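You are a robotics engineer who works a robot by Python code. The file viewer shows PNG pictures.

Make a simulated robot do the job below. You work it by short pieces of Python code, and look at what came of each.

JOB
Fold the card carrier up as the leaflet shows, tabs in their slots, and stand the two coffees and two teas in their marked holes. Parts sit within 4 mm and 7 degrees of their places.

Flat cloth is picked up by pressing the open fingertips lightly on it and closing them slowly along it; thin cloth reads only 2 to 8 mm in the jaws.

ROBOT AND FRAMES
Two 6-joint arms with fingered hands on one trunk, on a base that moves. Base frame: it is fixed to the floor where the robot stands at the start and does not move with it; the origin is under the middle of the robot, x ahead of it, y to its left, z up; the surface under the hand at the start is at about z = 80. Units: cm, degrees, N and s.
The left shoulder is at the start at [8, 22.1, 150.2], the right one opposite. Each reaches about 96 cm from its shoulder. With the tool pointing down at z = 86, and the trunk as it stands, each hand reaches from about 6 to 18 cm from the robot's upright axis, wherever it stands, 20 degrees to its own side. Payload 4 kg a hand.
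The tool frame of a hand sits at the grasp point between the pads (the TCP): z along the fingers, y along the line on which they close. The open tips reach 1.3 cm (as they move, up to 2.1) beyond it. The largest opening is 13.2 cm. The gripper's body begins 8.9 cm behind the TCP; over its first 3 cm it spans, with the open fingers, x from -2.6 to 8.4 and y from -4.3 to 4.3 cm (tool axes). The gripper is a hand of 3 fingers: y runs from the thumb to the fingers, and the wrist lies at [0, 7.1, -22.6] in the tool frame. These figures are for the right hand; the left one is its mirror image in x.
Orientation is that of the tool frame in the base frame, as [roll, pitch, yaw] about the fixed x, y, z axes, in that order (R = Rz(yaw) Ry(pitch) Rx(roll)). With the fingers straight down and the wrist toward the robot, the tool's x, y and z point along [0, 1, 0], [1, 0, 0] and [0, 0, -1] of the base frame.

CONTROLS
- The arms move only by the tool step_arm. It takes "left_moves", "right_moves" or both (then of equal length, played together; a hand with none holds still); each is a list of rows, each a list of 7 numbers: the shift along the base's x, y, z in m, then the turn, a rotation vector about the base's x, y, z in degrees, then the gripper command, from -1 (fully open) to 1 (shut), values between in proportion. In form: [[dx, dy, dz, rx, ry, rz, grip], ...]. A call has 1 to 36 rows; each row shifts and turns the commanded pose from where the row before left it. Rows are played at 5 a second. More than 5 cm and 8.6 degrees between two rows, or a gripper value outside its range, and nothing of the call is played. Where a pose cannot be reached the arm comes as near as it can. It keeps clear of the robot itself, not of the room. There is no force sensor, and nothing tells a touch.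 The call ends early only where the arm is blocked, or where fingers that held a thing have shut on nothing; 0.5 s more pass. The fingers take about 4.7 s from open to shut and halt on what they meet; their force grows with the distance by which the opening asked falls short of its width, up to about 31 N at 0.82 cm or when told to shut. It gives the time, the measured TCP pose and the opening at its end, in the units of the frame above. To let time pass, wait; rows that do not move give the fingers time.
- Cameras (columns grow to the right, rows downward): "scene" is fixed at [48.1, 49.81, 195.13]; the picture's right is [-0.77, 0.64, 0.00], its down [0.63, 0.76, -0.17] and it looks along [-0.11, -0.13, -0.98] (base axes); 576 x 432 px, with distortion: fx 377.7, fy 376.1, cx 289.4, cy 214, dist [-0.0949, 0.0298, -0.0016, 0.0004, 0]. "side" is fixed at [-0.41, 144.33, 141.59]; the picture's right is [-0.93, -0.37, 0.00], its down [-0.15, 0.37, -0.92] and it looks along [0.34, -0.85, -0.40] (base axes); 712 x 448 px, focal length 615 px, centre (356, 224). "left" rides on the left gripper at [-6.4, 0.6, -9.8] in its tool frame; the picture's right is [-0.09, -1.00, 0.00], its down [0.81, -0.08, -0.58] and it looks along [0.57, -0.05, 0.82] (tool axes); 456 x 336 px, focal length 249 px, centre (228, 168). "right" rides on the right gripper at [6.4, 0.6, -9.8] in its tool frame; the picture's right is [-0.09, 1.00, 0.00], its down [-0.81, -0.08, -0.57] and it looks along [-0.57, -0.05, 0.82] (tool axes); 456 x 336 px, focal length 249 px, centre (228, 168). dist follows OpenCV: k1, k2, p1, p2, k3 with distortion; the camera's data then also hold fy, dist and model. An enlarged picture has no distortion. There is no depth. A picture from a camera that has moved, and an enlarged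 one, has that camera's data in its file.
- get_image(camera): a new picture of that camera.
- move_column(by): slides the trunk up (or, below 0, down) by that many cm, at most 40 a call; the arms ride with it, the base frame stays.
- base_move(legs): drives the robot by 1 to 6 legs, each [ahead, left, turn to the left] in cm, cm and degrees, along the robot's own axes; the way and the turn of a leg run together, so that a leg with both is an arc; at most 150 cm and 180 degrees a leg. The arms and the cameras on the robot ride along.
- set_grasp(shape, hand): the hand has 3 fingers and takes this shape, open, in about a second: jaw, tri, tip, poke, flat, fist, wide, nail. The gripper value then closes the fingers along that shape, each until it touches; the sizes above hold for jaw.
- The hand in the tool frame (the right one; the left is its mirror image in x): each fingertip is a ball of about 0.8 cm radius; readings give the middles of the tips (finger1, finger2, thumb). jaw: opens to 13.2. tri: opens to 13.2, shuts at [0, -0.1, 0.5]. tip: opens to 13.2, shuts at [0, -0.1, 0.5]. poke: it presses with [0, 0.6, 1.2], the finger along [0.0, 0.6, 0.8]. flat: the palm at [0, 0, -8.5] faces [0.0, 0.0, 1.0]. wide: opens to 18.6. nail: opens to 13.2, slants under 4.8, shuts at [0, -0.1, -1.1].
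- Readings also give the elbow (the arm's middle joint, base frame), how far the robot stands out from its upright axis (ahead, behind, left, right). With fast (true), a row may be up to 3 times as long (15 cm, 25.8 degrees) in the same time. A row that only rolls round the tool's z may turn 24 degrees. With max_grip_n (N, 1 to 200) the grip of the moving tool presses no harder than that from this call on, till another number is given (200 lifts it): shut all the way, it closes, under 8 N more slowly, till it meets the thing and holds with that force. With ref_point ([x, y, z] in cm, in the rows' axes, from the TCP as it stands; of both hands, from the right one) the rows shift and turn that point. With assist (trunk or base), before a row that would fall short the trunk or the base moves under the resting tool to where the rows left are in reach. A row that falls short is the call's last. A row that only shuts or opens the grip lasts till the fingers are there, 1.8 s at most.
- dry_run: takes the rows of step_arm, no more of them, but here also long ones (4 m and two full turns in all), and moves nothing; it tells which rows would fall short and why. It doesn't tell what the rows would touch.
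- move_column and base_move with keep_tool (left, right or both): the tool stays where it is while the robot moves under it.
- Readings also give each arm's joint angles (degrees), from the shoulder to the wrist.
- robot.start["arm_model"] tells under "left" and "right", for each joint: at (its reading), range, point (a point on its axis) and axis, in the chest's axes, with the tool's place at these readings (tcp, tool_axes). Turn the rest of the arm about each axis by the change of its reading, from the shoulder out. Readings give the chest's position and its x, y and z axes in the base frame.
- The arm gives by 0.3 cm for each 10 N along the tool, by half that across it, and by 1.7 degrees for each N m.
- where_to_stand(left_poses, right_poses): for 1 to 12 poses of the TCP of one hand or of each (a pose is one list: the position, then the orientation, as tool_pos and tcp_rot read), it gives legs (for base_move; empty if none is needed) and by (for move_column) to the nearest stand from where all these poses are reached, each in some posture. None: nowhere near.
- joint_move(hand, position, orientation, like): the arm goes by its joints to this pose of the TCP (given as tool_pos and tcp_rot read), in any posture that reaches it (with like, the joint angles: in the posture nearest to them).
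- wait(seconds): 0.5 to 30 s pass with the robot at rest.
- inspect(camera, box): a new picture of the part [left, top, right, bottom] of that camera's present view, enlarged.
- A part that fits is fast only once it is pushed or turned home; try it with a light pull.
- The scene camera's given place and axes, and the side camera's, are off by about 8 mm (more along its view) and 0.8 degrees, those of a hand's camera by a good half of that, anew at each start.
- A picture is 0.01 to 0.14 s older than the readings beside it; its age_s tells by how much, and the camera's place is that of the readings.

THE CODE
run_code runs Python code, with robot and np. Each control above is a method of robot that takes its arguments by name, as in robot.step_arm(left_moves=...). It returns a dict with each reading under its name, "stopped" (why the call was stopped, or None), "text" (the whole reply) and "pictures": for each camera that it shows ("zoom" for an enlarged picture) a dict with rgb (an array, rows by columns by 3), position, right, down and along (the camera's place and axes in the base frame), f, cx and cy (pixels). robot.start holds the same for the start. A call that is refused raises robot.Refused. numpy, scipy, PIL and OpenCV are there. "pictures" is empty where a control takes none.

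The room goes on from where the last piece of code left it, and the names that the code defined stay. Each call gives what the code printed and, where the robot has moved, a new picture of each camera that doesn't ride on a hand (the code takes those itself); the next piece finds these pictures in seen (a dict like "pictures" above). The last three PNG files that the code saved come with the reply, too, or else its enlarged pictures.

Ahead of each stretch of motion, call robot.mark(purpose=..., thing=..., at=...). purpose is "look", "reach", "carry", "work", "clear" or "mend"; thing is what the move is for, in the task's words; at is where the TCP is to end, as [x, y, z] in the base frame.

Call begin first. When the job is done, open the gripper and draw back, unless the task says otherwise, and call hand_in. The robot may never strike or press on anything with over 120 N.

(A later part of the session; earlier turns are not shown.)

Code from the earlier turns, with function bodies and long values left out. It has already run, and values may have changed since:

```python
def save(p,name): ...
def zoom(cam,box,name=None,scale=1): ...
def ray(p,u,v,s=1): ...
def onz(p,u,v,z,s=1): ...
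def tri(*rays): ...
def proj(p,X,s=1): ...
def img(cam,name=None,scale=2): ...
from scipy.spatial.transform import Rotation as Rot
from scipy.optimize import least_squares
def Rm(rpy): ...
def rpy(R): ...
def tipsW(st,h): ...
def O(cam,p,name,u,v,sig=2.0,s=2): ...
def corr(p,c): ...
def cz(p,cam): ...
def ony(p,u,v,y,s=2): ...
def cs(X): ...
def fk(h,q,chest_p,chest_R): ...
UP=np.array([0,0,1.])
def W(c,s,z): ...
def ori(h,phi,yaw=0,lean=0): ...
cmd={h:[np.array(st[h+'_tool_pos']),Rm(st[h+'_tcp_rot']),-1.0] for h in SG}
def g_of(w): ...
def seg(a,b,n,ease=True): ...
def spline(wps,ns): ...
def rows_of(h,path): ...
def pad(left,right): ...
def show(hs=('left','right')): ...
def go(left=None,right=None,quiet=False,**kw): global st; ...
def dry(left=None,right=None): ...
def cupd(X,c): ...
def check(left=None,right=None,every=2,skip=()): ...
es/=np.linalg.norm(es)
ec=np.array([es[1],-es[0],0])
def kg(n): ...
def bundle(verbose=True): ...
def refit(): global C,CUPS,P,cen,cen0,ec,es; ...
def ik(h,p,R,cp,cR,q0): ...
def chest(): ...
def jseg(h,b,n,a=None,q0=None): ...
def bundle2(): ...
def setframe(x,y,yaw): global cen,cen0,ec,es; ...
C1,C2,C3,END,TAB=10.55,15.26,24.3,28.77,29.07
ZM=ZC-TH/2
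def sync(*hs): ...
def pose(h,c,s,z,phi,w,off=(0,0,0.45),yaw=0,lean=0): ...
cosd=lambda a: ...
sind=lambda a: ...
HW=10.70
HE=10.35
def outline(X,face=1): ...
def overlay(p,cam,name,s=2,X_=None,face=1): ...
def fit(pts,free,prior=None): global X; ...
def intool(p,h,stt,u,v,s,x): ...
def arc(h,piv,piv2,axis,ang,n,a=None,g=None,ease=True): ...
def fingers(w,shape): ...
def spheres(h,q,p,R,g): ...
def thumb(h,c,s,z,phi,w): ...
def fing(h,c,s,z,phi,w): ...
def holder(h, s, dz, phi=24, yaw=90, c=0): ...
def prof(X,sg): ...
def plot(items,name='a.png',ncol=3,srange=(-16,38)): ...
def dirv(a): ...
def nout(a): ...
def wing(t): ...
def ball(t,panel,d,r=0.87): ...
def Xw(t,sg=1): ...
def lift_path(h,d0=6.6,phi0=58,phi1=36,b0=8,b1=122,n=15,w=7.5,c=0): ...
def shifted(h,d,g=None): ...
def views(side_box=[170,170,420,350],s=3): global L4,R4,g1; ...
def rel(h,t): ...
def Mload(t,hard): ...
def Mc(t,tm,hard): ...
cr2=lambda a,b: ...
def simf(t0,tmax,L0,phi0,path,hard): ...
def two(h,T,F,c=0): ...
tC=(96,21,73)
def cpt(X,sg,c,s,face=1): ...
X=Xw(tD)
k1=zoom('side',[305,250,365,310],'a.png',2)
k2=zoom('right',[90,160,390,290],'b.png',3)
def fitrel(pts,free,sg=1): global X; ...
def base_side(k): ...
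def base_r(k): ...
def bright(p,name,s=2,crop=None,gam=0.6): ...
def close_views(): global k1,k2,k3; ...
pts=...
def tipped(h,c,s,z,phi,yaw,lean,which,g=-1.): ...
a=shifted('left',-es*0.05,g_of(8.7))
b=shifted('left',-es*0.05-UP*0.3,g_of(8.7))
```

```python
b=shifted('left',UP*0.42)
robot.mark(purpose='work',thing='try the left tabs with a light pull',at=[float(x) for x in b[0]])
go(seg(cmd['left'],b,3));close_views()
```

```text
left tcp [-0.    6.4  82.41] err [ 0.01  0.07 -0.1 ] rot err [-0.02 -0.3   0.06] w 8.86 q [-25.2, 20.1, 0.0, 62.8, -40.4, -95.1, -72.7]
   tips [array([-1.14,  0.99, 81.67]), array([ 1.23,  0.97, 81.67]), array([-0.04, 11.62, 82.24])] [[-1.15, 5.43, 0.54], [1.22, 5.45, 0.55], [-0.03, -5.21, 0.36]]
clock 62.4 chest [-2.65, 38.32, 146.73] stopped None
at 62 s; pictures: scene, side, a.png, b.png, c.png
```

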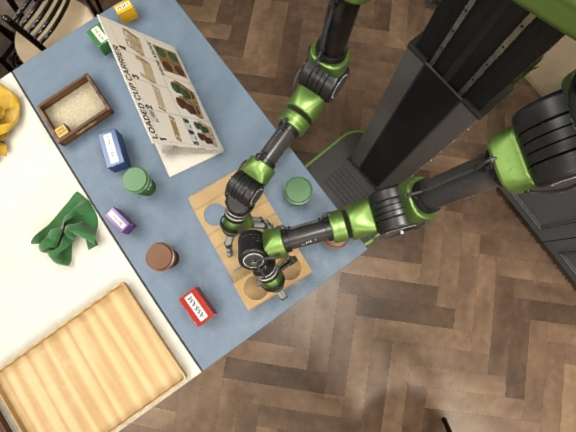

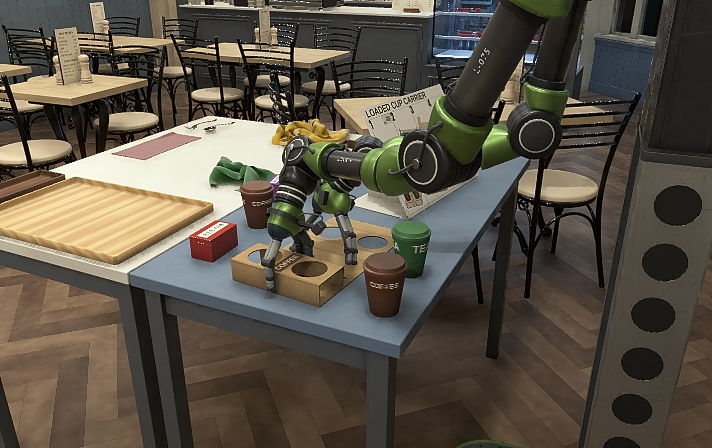

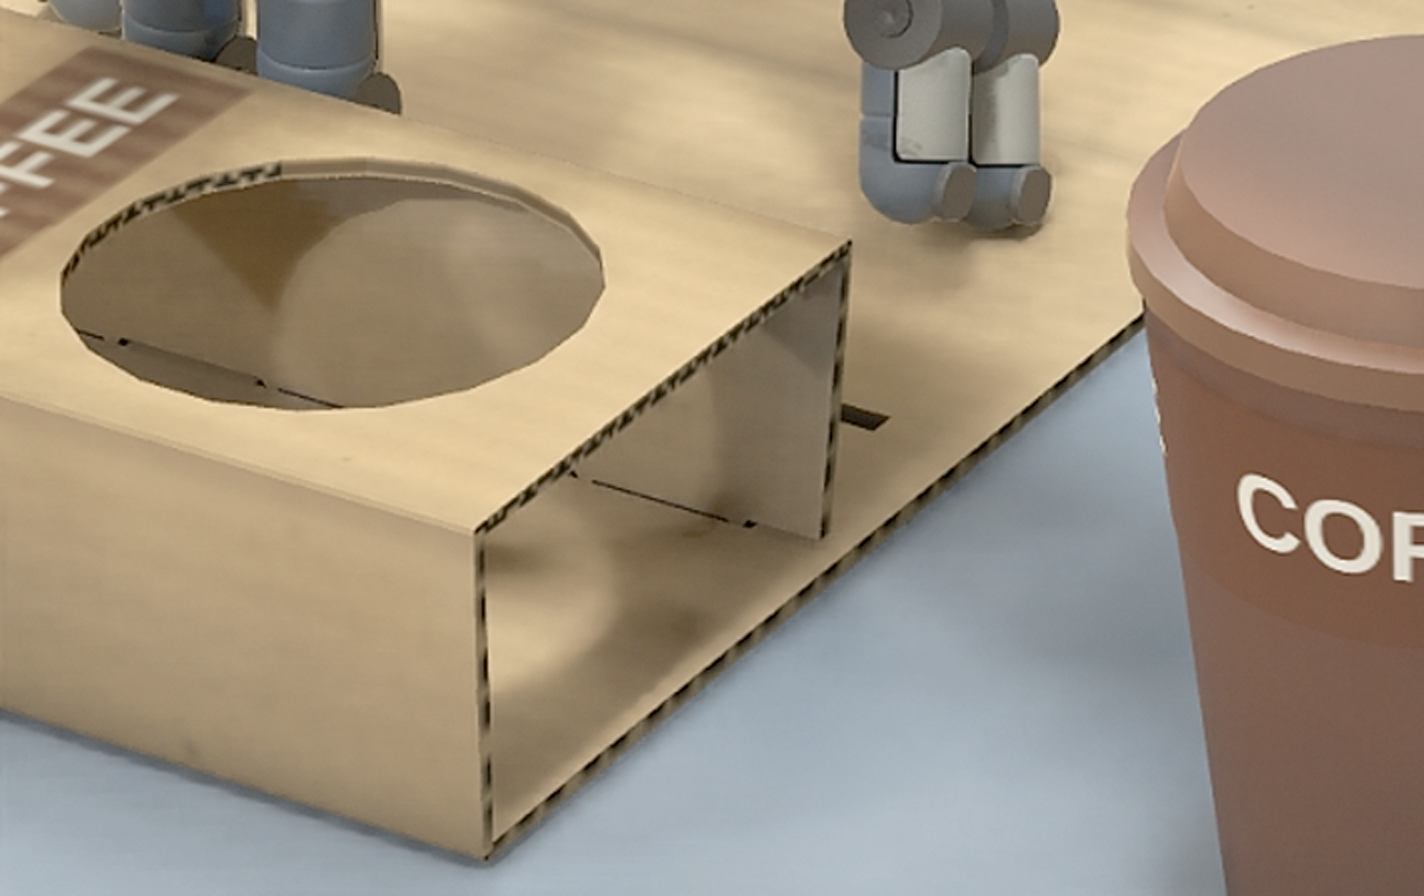

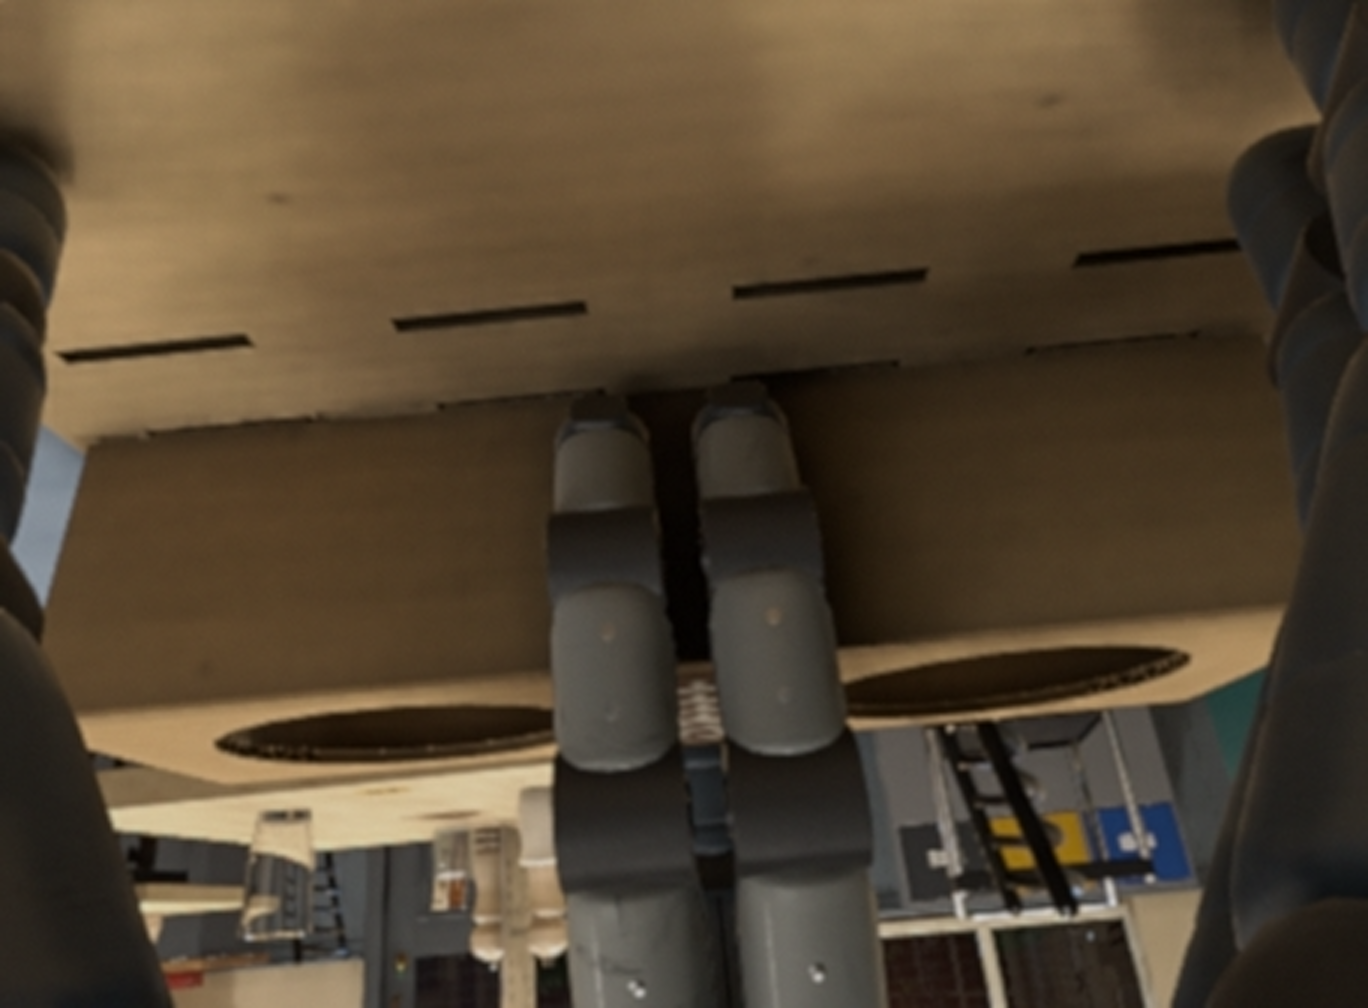

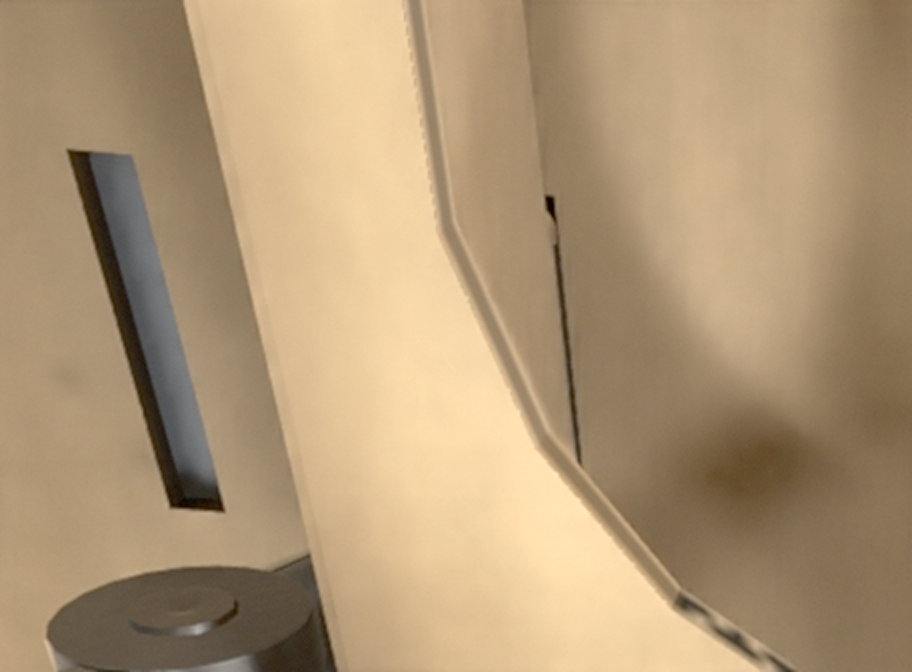

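```python
X[3:6]=[89,91,89.5];X[:2]+=es[:2]*0.1
SH=3.0;LZ=3.7
pivL=W(0,C1,ZM)
pl=[cmd['left']]*5+arc('left',pivL,pivL+es*SH+UP*(LZ-1.2),ec,3,10)
# keep the shift after the lift has begun
for i in range(5,15):
    t=(i-4)/10;u=0.35*t+0.65*(3*t*t-2*t**3);pl[i]=[pl[i][0]+UP*(LZ-1.2)*(min(1,u*1.8)-u)*0.6,pl[i][1],pl[i][2]]
Rh=thumb('right',-5.2,TAB-SH+1.8,82.3,47,5.5)
pr=spline([cmd['right'],[cmd['right'][0]+UP*3.5-es*1.5,cmd['right'][1],-1.],[W(-3,-19,90),ori('right',35,35),g_of(8)],thumb('right',-5.2,TAB-SH+1.8,85,45,5.5),Rh],[3,8,6,3])
dry(pl,pr);check(pl,pr,every=1)
LU=pl[-1]
for nm,b in {'pinch':pose('right',-5.2,C3-SH+3.0,ZM+LZ-1.3,50,3.6,off=(0,-2.7,.3)),'fold':pose('right',-5.2,C3-SH-0.8,ZM+LZ+2.3,-35,0,off=(0,0,0)),'fold8':pose('right',-7.8,C3-SH-0.8,ZM+LZ+2.3,-35,0,off=(0,0,0)),'fold8b':pose('right',-7.8,C3-SH-0.3,ZM+LZ+2.3,-24,0,off=(0,0,0)),'under':thumb('right',0,C3-SH-2.3,81.2,58,8.3)}.items():
    print(nm);check([LU]*6,seg(Rh,b,6),every=5)
```

```text
left 20 max step 0.5925717694944853 0.39360000000000034
right 20 max step 1.7688705285665722 6.961914247396304
every row is in reach
left fingertips at the last pose, as now bent (base frame): [[50.3, 44.7, 83.8], [52.6, 44.3, 83.8], [53.1, 54.9, 84.9]]
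right fingertips at the last pose, as now bent (base frame): [[41.4, 21.8, 90.3], [43.8, 21.3, 90.4], [41.1, 11.3, 79.6]]
{'left ik': (-0.0, 19), 'left leaflet': (30.9, (0, 'wrist')), 'left cups': (9.3, (4, 'cam', 'cofNear')), 'right ik': (-0.0, 19), 'right leaflet': (2.0, (19, 'body')), 'right cups': (7.0, (2, 'dist', 'teaNear')), 'arms': (5.5, (0, 'wrist', 'wrist'))}
{'left': array([-23.,  19.,   0.,  68., -44., -98., -78.]), 'right': array([ 18.,  -2.,   0.,  93.,   7., -92., -99.])}
pinch
{'left ik': (-0.0, 5), 'left leaflet': (32.8, (5, 'wrist')), 'left cups': (10.3, (5, 'cam', 'cofNear')), 'right ik': (-0.0, 5), 'right leaflet': (2.0, (0, 'body')), 'right cups': (11.2, (5, 'dist', 'teaNear')), 'arms': (21.6, (5, 'wrist', 'prox'))}
{'left': array([-23.,  19.,   0.,  68., -44., -98., -78.]), 'right': array([ 15.,  -3.,   0.,  92.,  10., -91., -97.])}
fold
{'left ik': (-0.0, 5), 'left leaflet': (32.8, (5, 'wrist')), 'left cups': (10.3, (5, 'cam', 'cofNear')), 'right ik': (-4.2, 5), 'right leaflet': (3.4, (0, 'body')), 'right cups': (3.8, (5, 'cam', 'teaNear')), 'arms': (-1.4, (5, 'wrist', 'wrist'))}
{'left': array([-23.,  19.,   0.,  68., -44., -98., -78.]), 'right': array([ -28.,   15.,    0.,   61.,  -63., -115.,  -64.])}
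fold8
{'left ik': (-0.0, 5), 'left leaflet': (32.8, (5, 'wrist')), 'left cups': (10.3, (5, 'cam', 'cofNear')), 'right ik': (-5.4, 5), 'right leaflet': (3.6, (0, 'body')), 'right cups': (2.5, (5, 'cam', 'teaNear')), 'arms': (0.6, (5, 'fore', 'neck'))}
{'left': array([-23.,  19.,   0.,  68., -44., -98., -78.]), 'right': array([ -29.,   10.,    0.,   67.,  -63., -115.,  -66.])}
fold8b
{'left ik': (-0.0, 5), 'left leaflet': (32.8, (5, 'wrist')), 'left cups': (10.3, (5, 'cam', 'cofNear')), 'right ik': (-3.2, 5), 'right leaflet': (3.4, (0, 'body')), 'right cups': (4.1, (5, 'cam', 'teaNear')), 'arms': (0.8, (5, 'fore', 'neck'))}
{'left': array([-23.,  19.,   0.,  68., -44., -98., -78.]), 'right': array([ -27.,    6.,    0.,   80.,  -56., -115.,  -68.])}
under
{'left ik': (-0.0, 5), 'left leaflet': (32.8, (5, 'wrist')), 'left cups': (10.3, (5, 'cam', 'cofNear')), 'right ik': (-0.0, 5), 'right leaflet': (1.8, (0, 'body')), 'right cups': (12.3, (0, 'dist', 'teaNear')), 'arms': (15.0, (5, 'prox', 'dist'))}
{'left': array([-23.,  19.,   0.,  68., -44., -98., -78.]), 'right': array([ 10.,   5.,   0.,  81.,  18., -87., -92.])}
at 62 s; pictures: scene, side
```

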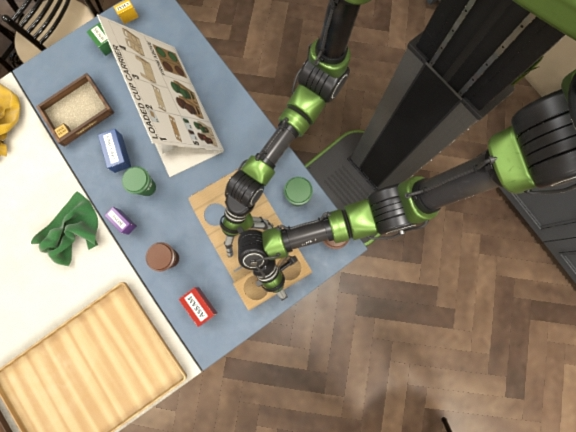

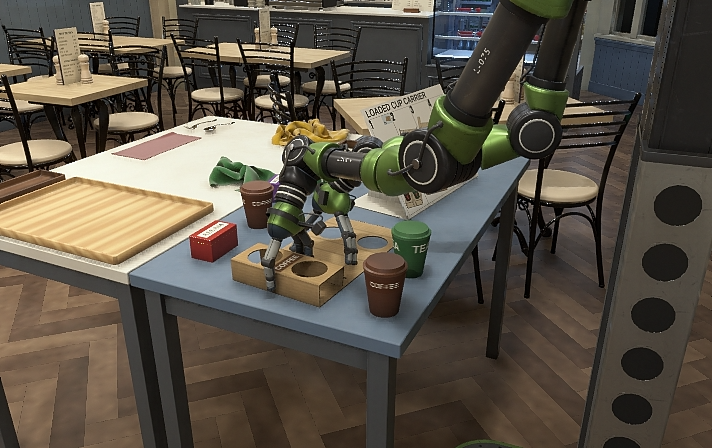

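```python
def liftL(SH,lz,tilt,n=10,wait=5):
    out=[cmd['left']]*wait
    for i in range(1,n+1):
        t=i/n;u=0.35*t+0.65*(3*t*t-2*t**3);v=1-(1-t)**2
        R=Rot.from_rotvec(-ec*np.radians(tilt*v)).as_matrix()
        out.append([pivL+es*SH*u+UP*lz*v+R@(cmd['left'][0]-pivL),R@cmd['left'][1],cmd['left'][2]])
    return out
SH=5.0
pl=liftL(SH,1.5,4.2);LU=pl[-1]
HL=fing('left',0,6.2,85.8,35,5.6)
Rh=thumb('right',0,TAB-SH+1.6,82.3,45,5.5)
for nm,(l,b) in {'hover':(LU,Rh),'pinch':(LU,pose('right',0,C3-SH+3.0,ZM+LZ-1.3,50,3.6,off=(0,-2.7,.3))),'mid':(cmd['left'],pose('right',0,C3+1.6,ZM+2,12,0,off=(0,0,0))),
  'fold-25':(HL,pose('right',0,C3-0.3,ZM+2.5,-25,0,off=(0,0,0))),'fold-35':(HL,pose('right',0,C3-0.8,ZM+2.4,-35,0,off=(0,0,0))),'up':(HL,pose('right',0,19.4,ZM+13,-15,0,off=(0,0,0))),'up2':(HL,pose('right',0,20.5,ZM+12,0,0,off=(0,0,0))),
  'under':(HL,thumb('right',0,21.3,83,45,8.3)),'hand':(HL,two('right',ball(tC,2,5.05,0.95),ball(tC,3,3.25,0.9))[0]),'curl':(HL,fing('right',0,1.5,89.8,17,9.3)),'end':(HL,two('right',[11.4,83.3],[.75,82.8])[0])}.items():
    print(nm);check(seg(cmd['left'],l,6),seg(Rh,b,6),every=5)
```

```text
hover
{'left ik': (-0.0, 5), 'left leaflet': (31.6, (0, 'wrist')), 'left cups': (9.4, (0, 'cam', 'cofNear')), 'right ik': (-0.0, 5), 'right leaflet': (1.1, (5, 'body')), 'right cups': (13.4, (0, 'body', 'teaFar')), 'arms': (19.1, (0, 'wrist', 'mid'))}
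{'left': array([-17.,  17.,   0.,  72., -37., -94., -83.]), 'right': array([ 13.,   5.,   0.,  86.,   5., -91., -94.])}
pinch
{'left ik': (-0.0, 5), 'left leaflet': (31.6, (0, 'wrist')), 'left cups': (9.4, (0, 'cam', 'cofNear')), 'right ik': (-0.0, 5), 'right leaflet': (1.2, (0, 'body')), 'right cups': (13.5, (0, 'body', 'teaFar')), 'arms': (19.1, (0, 'wrist', 'prox'))}
{'left': array([-17.,  17.,   0.,  72., -37., -94., -83.]), 'right': array([ 12.,   5.,   0.,  83.,  10., -89., -93.])}
mid
{'left ik': (-0.0, 5), 'left leaflet': (30.9, (0, 'wrist')), 'left cups': (9.3, (5, 'cam', 'cofNear')), 'right ik': (-0.0, 5), 'right leaflet': (1.3, (0, 'body')), 'right cups': (13.5, (0, 'body', 'teaFar')), 'arms': (11.4, (5, 'wrist', 'wrist'))}
{'left': array([-25.,  20.,   0.,  63., -40., -95., -73.]), 'right': array([ -2.,   6.,   0.,  84., -28., -95., -81.])}
fold-25
{'left ik': (-0.0, 5), 'left leaflet': (32.7, (0, 'wrist')), 'left cups': (9.4, (0, 'cam', 'cofNear')), 'right ik': (-0.0, 5), 'right leaflet': (2.1, (0, 'body')), 'right cups': (8.9, (5, 'cam', 'teaNear')), 'arms': (12.4, (5, 'prox', 'wrist'))}
{'left': array([ -4.,  16.,   0.,  72.,  -5., -88., -95.]), 'right': array([ -21.,   18.,    0.,   58.,  -57., -109.,  -64.])}
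fold-35
{'left ik': (-0.0, 5), 'left leaflet': (32.7, (0, 'wrist')), 'left cups': (9.4, (0, 'cam', 'cofNear')), 'right ik': (-0.0, 5), 'right leaflet': (2.3, (0, 'body')), 'right cups': (7.8, (5, 'cam', 'teaNear')), 'arms': (8.3, (5, 'prox', 'wrist'))}
{'left': array([ -4.,  16.,   0.,  72.,  -5., -88., -95.]), 'right': array([ -24.,   25.,    0.,   42.,  -61., -112.,  -56.])}
up
{'left ik': (-0.0, 5), 'left leaflet': (32.7, (0, 'wrist')), 'left cups': (9.4, (0, 'cam', 'cofNear')), 'right ik': (-2.7, 5), 'right leaflet': (2.5, (0, 'body')), 'right cups': (14.1, (5, 'cam', 'teaNear')), 'arms': (14.3, (5, 'wrist', 'wrist'))}
{'left': array([ -4.,  16.,   0.,  72.,  -5., -88., -95.]), 'right': array([ -21.,   14.,    0.,   84.,  -54., -115.,  -79.])}
up2
{'left ik': (-0.0, 5), 'left leaflet': (32.7, (0, 'wrist')), 'left cups': (9.4, (0, 'cam', 'cofNear')), 'right ik': (-0.2, 5), 'right leaflet': (2.2, (0, 'body')), 'right cups': (14.0, (0, 'body', 'teaFar')), 'arms': (19.4, (0, 'wrist', 'prox'))}
{'left': array([ -4.,  16.,   0.,  72.,  -5., -88., -95.]), 'right': array([ -15.,   11.,    0.,   93.,  -41., -115.,  -81.])}
under
{'left ik': (-0.0, 5), 'left leaflet': (32.7, (0, 'wrist')), 'left cups': (9.4, (0, 'cam', 'cofNear')), 'right ik': (-0.0, 5), 'right leaflet': (1.6, (0, 'body')), 'right cups': (13.5, (5, 'dist', 'teaNear')), 'arms': (19.2, (5, 'mid', 'dist'))}
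{'left': array([ -4.,  16.,   0.,  72.,  -5., -88., -95.]), 'right': array([  6.,   5.,   0.,  89.,   5., -93., -86.])}
hand
{'left ik': (-0.0, 5), 'left leaflet': (32.7, (0, 'wrist')), 'left cups': (9.4, (0, 'cam', 'cofNear')), 'right ik': (-0.0, 5), 'right leaflet': (3.2, (0, 'body')), 'right cups': (12.0, (5, 'cam', 'teaNear')), 'arms': (8.8, (5, 'mid', 'dist'))}
{'left': array([ -4.,  16.,   0.,  72.,  -5., -88., -95.]), 'right': array([ -17.,   12.,    0.,   91.,   -9., -107.,  -66.])}
curl
{'left ik': (-0.0, 5), 'left leaflet': (32.7, (0, 'wrist')), 'left cups': (9.4, (0, 'cam', 'cofNear')), 'right ik': (-0.0, 5), 'right leaflet': (3.2, (0, 'body')), 'right cups': (10.3, (5, 'cam', 'teaNear')), 'arms': (6.6, (5, 'mid', 'dist'))}
{'left': array([ -4.,  16.,   0.,  72.,  -5., -88., -95.]), 'right': array([ -22.,   15.,    0.,   82.,  -21., -109.,  -64.])}
end
{'left ik': (-0.0, 5), 'left leaflet': (32.7, (0, 'wrist')), 'left cups': (9.4, (0, 'cam', 'cofNear')), 'right ik': (-0.0, 5), 'right leaflet': (3.6, (0, 'body')), 'right cups': (8.8, (5, 'cam', 'teaNear')), 'arms': (4.0, (5, 'wrist', 'wrist'))}
{'left': array([ -4.,  16.,   0.,  72.,  -5., -88., -95.]), 'right': array([ -30.,   26.,    0.,   56.,  -33., -108.,  -54.])}
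at 62 s; pictures: none, as the robot has not moved
```

```python
def liftL(d,lz,tilt,n=10,wait=5):
    out=[cmd['left']]*wait
    for i in range(1,n+1):
        t=i/n;u=0.35*t+0.65*(3*t*t-2*t**3);v=1-(1-t)**2
        R=Rot.from_rotvec(-ec*np.radians(tilt*v)).as_matrix()
        out.append([pivL+d*u+UP*lz*v+R@(cmd['left'][0]-pivL),R@cmd['left'][1],cmd['left'][2]])
    return out
SH=5.5;DC=-1.5;Ldown=list(cmd['left'])
pl=liftL(es*SH+ec*DC,1.5,4.2)
Rh=thumb('right',DC,TAB-SH+1.9,84.5,42,6.0)
pr=spline([cmd['right'],[cmd['right'][0]+UP*3.5-es*1.2,cmd['right'][1],-1.],[W(-1.5,-17,89.5),ori('right',35,35),g_of(8.5)],Rh],[3,8,7])
dry(pl,pr);check(pl,pr,every=1)
```

```text
left 18 max step 0.7928362957214642 0.798
right 18 max step 1.5686423451002585 6.961914247396304
every row is in reach
left fingertips at the last pose, as now bent (base frame): [[49.2, 47.6, 84.0], [51.6, 47.2, 84.0], [52.0, 57.9, 83.7]]
right fingertips at the last pose, as now bent (base frame): [[45.6, 24.4, 91.9], [47.9, 23.9, 92.0], [45.1, 13.1, 82.2]]
{'left ik': (-0.0, 17), 'left leaflet': (30.9, (0, 'wrist')), 'left cups': (9.3, (4, 'cam', 'cofNear')), 'right ik': (-0.0, 17), 'right leaflet': (2.8, (17, 'body')), 'right cups': (7.0, (2, 'dist', 'teaNear')), 'arms': (5.4, (2, 'wrist', 'neck'))}
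{'left': array([-17.,  14.,   0.,  76., -37., -95., -83.]), 'right': array([ 11.,   2.,   0.,  93.,   2., -96., -92.])}
at 62 s; pictures: scene, side
```

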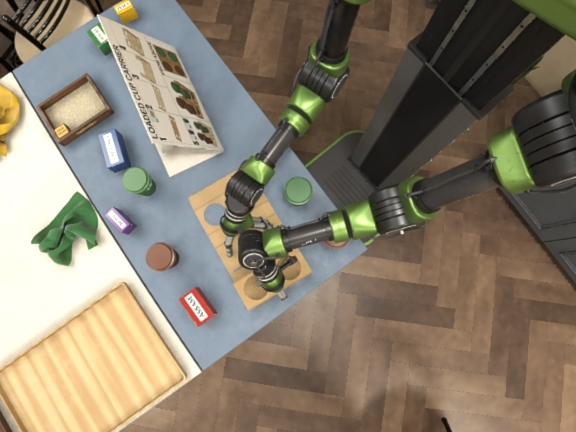

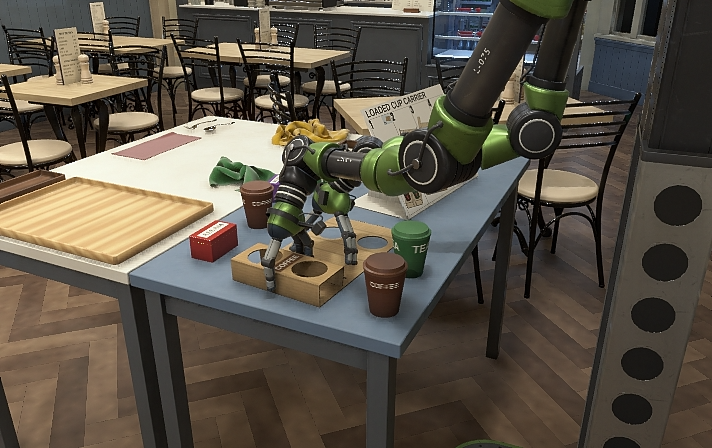

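```python
Rh=thumb('right',DC,TAB-SH+1.9,86.2,42,6.0)
pr=spline([cmd['right'],[cmd['right'][0]+UP*3.5-es*1.2,cmd['right'][1],-1.],[W(-1.5,-17.5,90.5),ori('right',35,35),g_of(8.5)],Rh],[3,8,6])
check(pl,pr,every=2)
robot.mark(purpose='carry',thing='card carrier, lifted by its left sleeve to free the right wing',at=[float(x) for x in pl[-1][0]])
go(pl,pr)
R4=img('right','a.png',3);g1=zoom('side',[190,190,420,335],'b.png',2);L4=img('left','c.png',2)
```

```text
{'left ik': (-0.0, 16), 'left leaflet': (30.9, (0, 'wrist')), 'left cups': (9.3, (4, 'cam', 'cofNear')), 'right ik': (-0.0, 16), 'right leaflet': (3.2, (16, 'body')), 'right cups': (7.0, (2, 'dist', 'teaNear')), 'arms': (5.4, (2, 'wrist', 'neck'))}
{'left': array([-17.,  14.,   0.,  76., -37., -95., -83.]), 'right': array([ 11.,   2.,   0.,  96.,   2., -99., -92.])}
left tcp [-1.55 11.85 84.33] err [-0.08 -0.15  0.02] rot err [ 0.26 -0.45  0.16] w 8.83 q [-17.3, 13.9, 0.0, 75.6, -38.0, -94.4, -82.6]
   tips [array([-2.76,  6.53, 84.07]), array([-0.35,  6.54, 84.09]), array([-1.49, 17.19, 83.82])] [[-1.22, 5.31, 0.42], [1.19, 5.31, 0.42], [0.07, -5.35, 0.34]]
right tcp [ -1.49 -22.82  89.25] err [0.02 0.05 0.15] rot err [-0.34 -0.25 -0.04] w 5.98 q [10.8, 2.4, 0.0, 96.3, 1.7, -98.4, -91.7]
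   tips [array([ -2.68, -19.68,  91.45]), array([ -0.26, -19.69,  91.39]), array([ -1.49, -25.48,  86.41])] [[1.18, 3.81, 0.44], [-1.24, 3.75, 0.49], [0.01, -3.87, 0.35]]
clock 67.2 chest [-2.6, 38.31, 146.73] stopped None
at 67 s; pictures: scene, side, a.png, b.png, c.png
```

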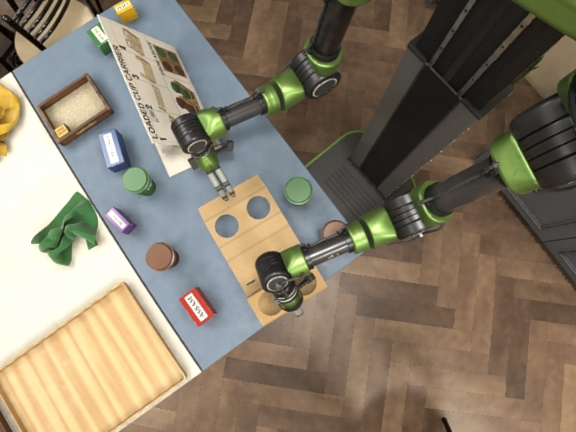

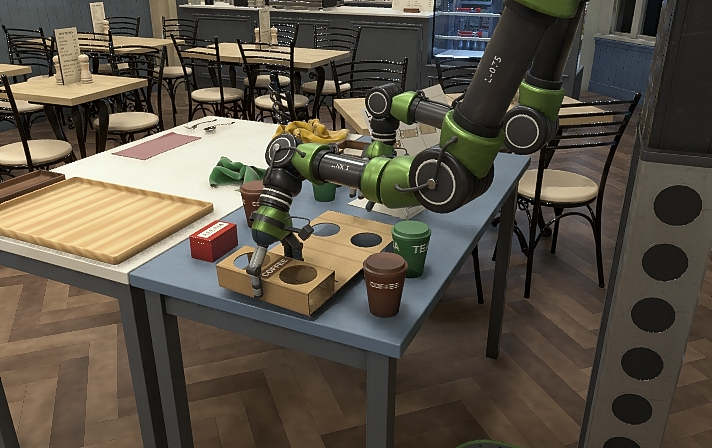

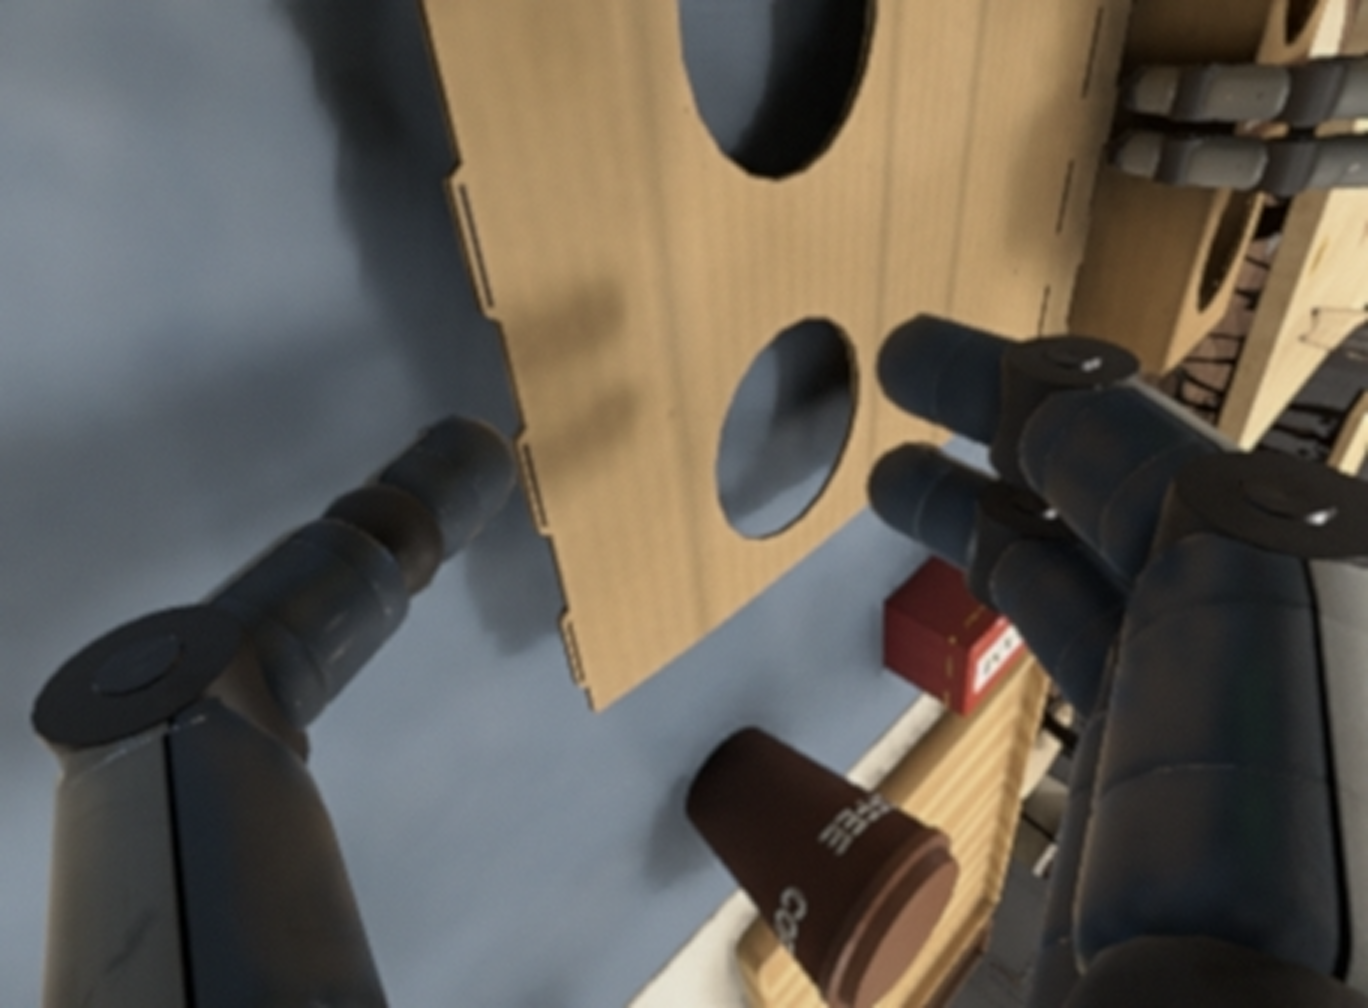

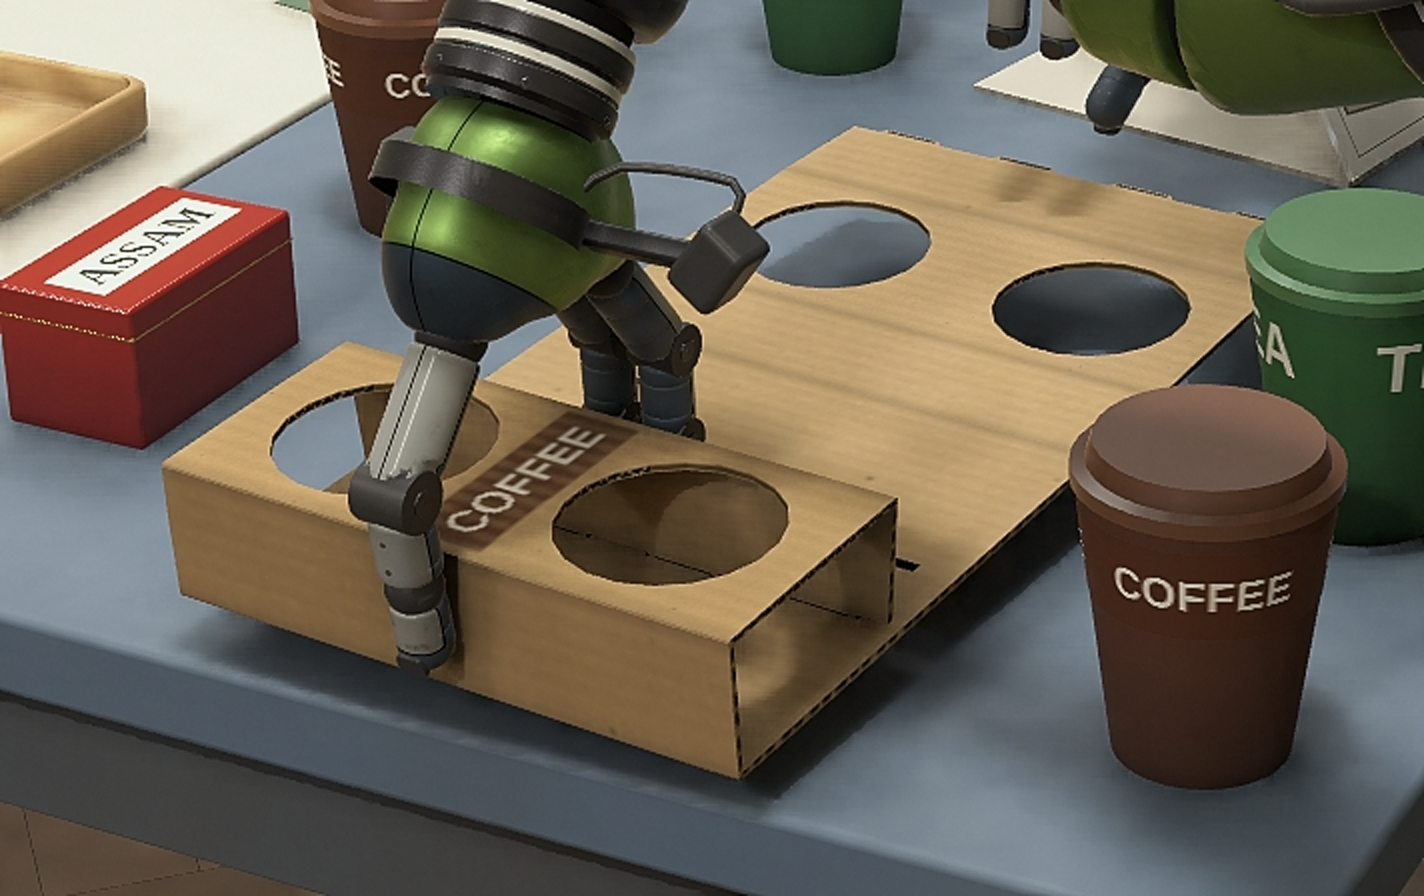

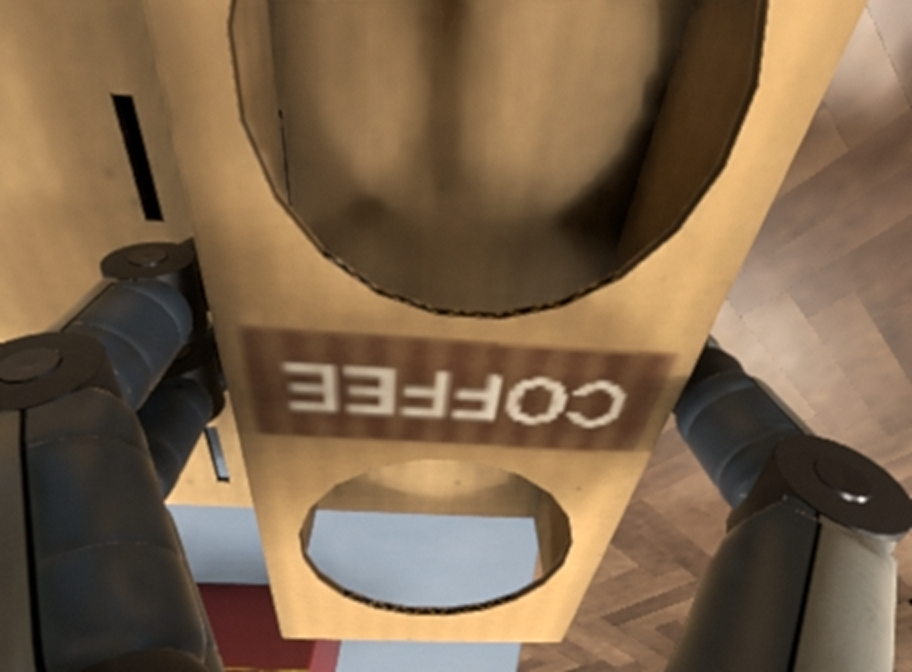

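```python
qr,qs_=cz(R4,'right'),cz(g1,'side')
for nm,a,b in(('corner',(598,710),(857,127)),('tab2',(477,245),(1145,190)),('tab3',(535,485),(1026,163)),('tab4',(574,653),(913,136))):
    x,e=tri(ray(qr,*a,3),ray(qs_,*b,2));print(nm,cs(x),e)
def pnp(q,s,pts,x0):
    def res(x):
        R=Rot.from_rotvec(x[3:]).as_matrix();return np.ravel([proj(q,x[:3]+R@(ec*c+es*s_),s)-uv for (c,s_),uv in pts]+[x[3:5]*10])
    sol=least_squares(res,np.r_[x0,0,0,0]);print('pnp',cs(sol.x[:3]),np.degrees([sol.x[3:]@ec,sol.x[3:]@es,sol.x[5]]),np.abs(sol.fun).max());return sol.x
x=pnp(qr,3,[((HE,C3-END),(598,710)),((-3.77,C3-TAB),(452,180)),((-1.43,C3-TAB),(489,319)),((1.43,C3-TAB),(519,439)),((3.77,C3-TAB),(542,536)),((6.63,C3-TAB),(562,620)),((HW,0),(708,631)),((HW,C3-C2),(869,508)),((-2.6,C3-1.626),(1094,52)),((2.6,C3-1.626),(1066,197))],W(DC,-18.8,84))
```

```text
corner [  8.74 -22.89  84.31] [0.09, 0.09]
tab2 [ -4.22 -23.07  84.29] [0.03, 0.03]
tab3 [  1.04 -23.08  84.28] [0.02, 0.02]
tab4 [  6.27 -23.16  84.31] [0.05, 0.05]
pnp [ -1.5  -18.44  84.05] [-3.14 -0.37 -0.13] 5.202429946719747
at 67 s; pictures: none, as the robot has not moved
```

```python
a0=thumb('right',-1.55,24.9,83.3,44,4.6)
a1=pose('right',-1.55,21.5,82.65,50,3.6,off=(0,-2.7,0.3))
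a2=pose('right',-1.55,21.75,84.2,50,1.0,off=(0,-0.75,0.0))
pr=spline([cmd['right'],a0,thumb('right',-1.55,23.4,82.55,47,3.9),a1],[4,2,3])+seg(a1,a2,7,ease=False)+[[a2[0],a2[1],1.0]]
check(None,pr,every=1)
t=robot.dry_run(right_moves=rows_of('right',pr))['text'];print(t)
robot.mark(purpose='reach',thing='right end flap of the card carrier',at=[float(x) for x in a2[0]])
if 'every row is in reach' in t:
    go(None,pr);show(('left',))
    R4=img('right','a.png',3);g1=zoom('side',[190,190,420,335],'b.png',2);g2=zoom('scene',[180,150,340,335],'c.png',2)
```

```text
{'left ik': (-0.0, 16), 'left leaflet': (38.4, (0, 'wrist')), 'left cups': (10.1, (16, 'cam', 'cofNear')), 'right ik': (-0.0, 16), 'right leaflet': (2.1, (3, 'body')), 'right cups': (13.0, (8, 'dist', 'teaNear')), 'arms': (22.6, (8, 'mid', 'dist'))}
{'left': array([-17.,  14.,   0.,  76., -37., -95., -83.]), 'right': array([ 13.,   3.,   0.,  86.,  10., -89., -94.])}
every row is in reach
right fingertips at the last pose, as now bent (base frame): [[45.3, 22.9, 87.4], [47.7, 22.5, 87.4], [45.7, 17.8, 81.6]]
right tcp [ -1.39 -20.98  84.8 ] err [0.21 0.26 0.03] rot err [ 0.08 -0.11  0.26] w 1.17 q [12.6, 3.0, 0.0, 85.5, 10.1, -89.0, -94.3]
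   tips [array([ -2.56, -20.13,  85.46]), array([ -0.24, -19.96,  85.45]), array([ -1.31, -21.31,  84.32])] [[1.17, 1.06, 0.23], [-1.15, 1.15, 0.36], [-0.07, -0.58, 0.05]]
clock 71.3 chest [-2.6, 38.3, 146.73] stopped None
left tcp [-1.4  11.75 84.2 ] err [ 0.05 -0.28 -0.11] rot err [-0.05 -0.5  -0.04] w 8.9 q [-17.4, 13.9, 0.0, 75.5, -37.6, -94.3, -82.5]
   tips [array([-2.64,  6.23, 83.89]), array([-0.28,  6.17, 83.88]), array([-1.38, 16.84, 83.64])] [[-1.23, 5.5, 0.5], [1.13, 5.56, 0.53], [0.02, -5.11, 0.37]]
clock 71.3 chest [-2.6, 38.3, 146.73] stopped None
at 71 s; pictures: scene, side, a.png, b.png, c.png
```

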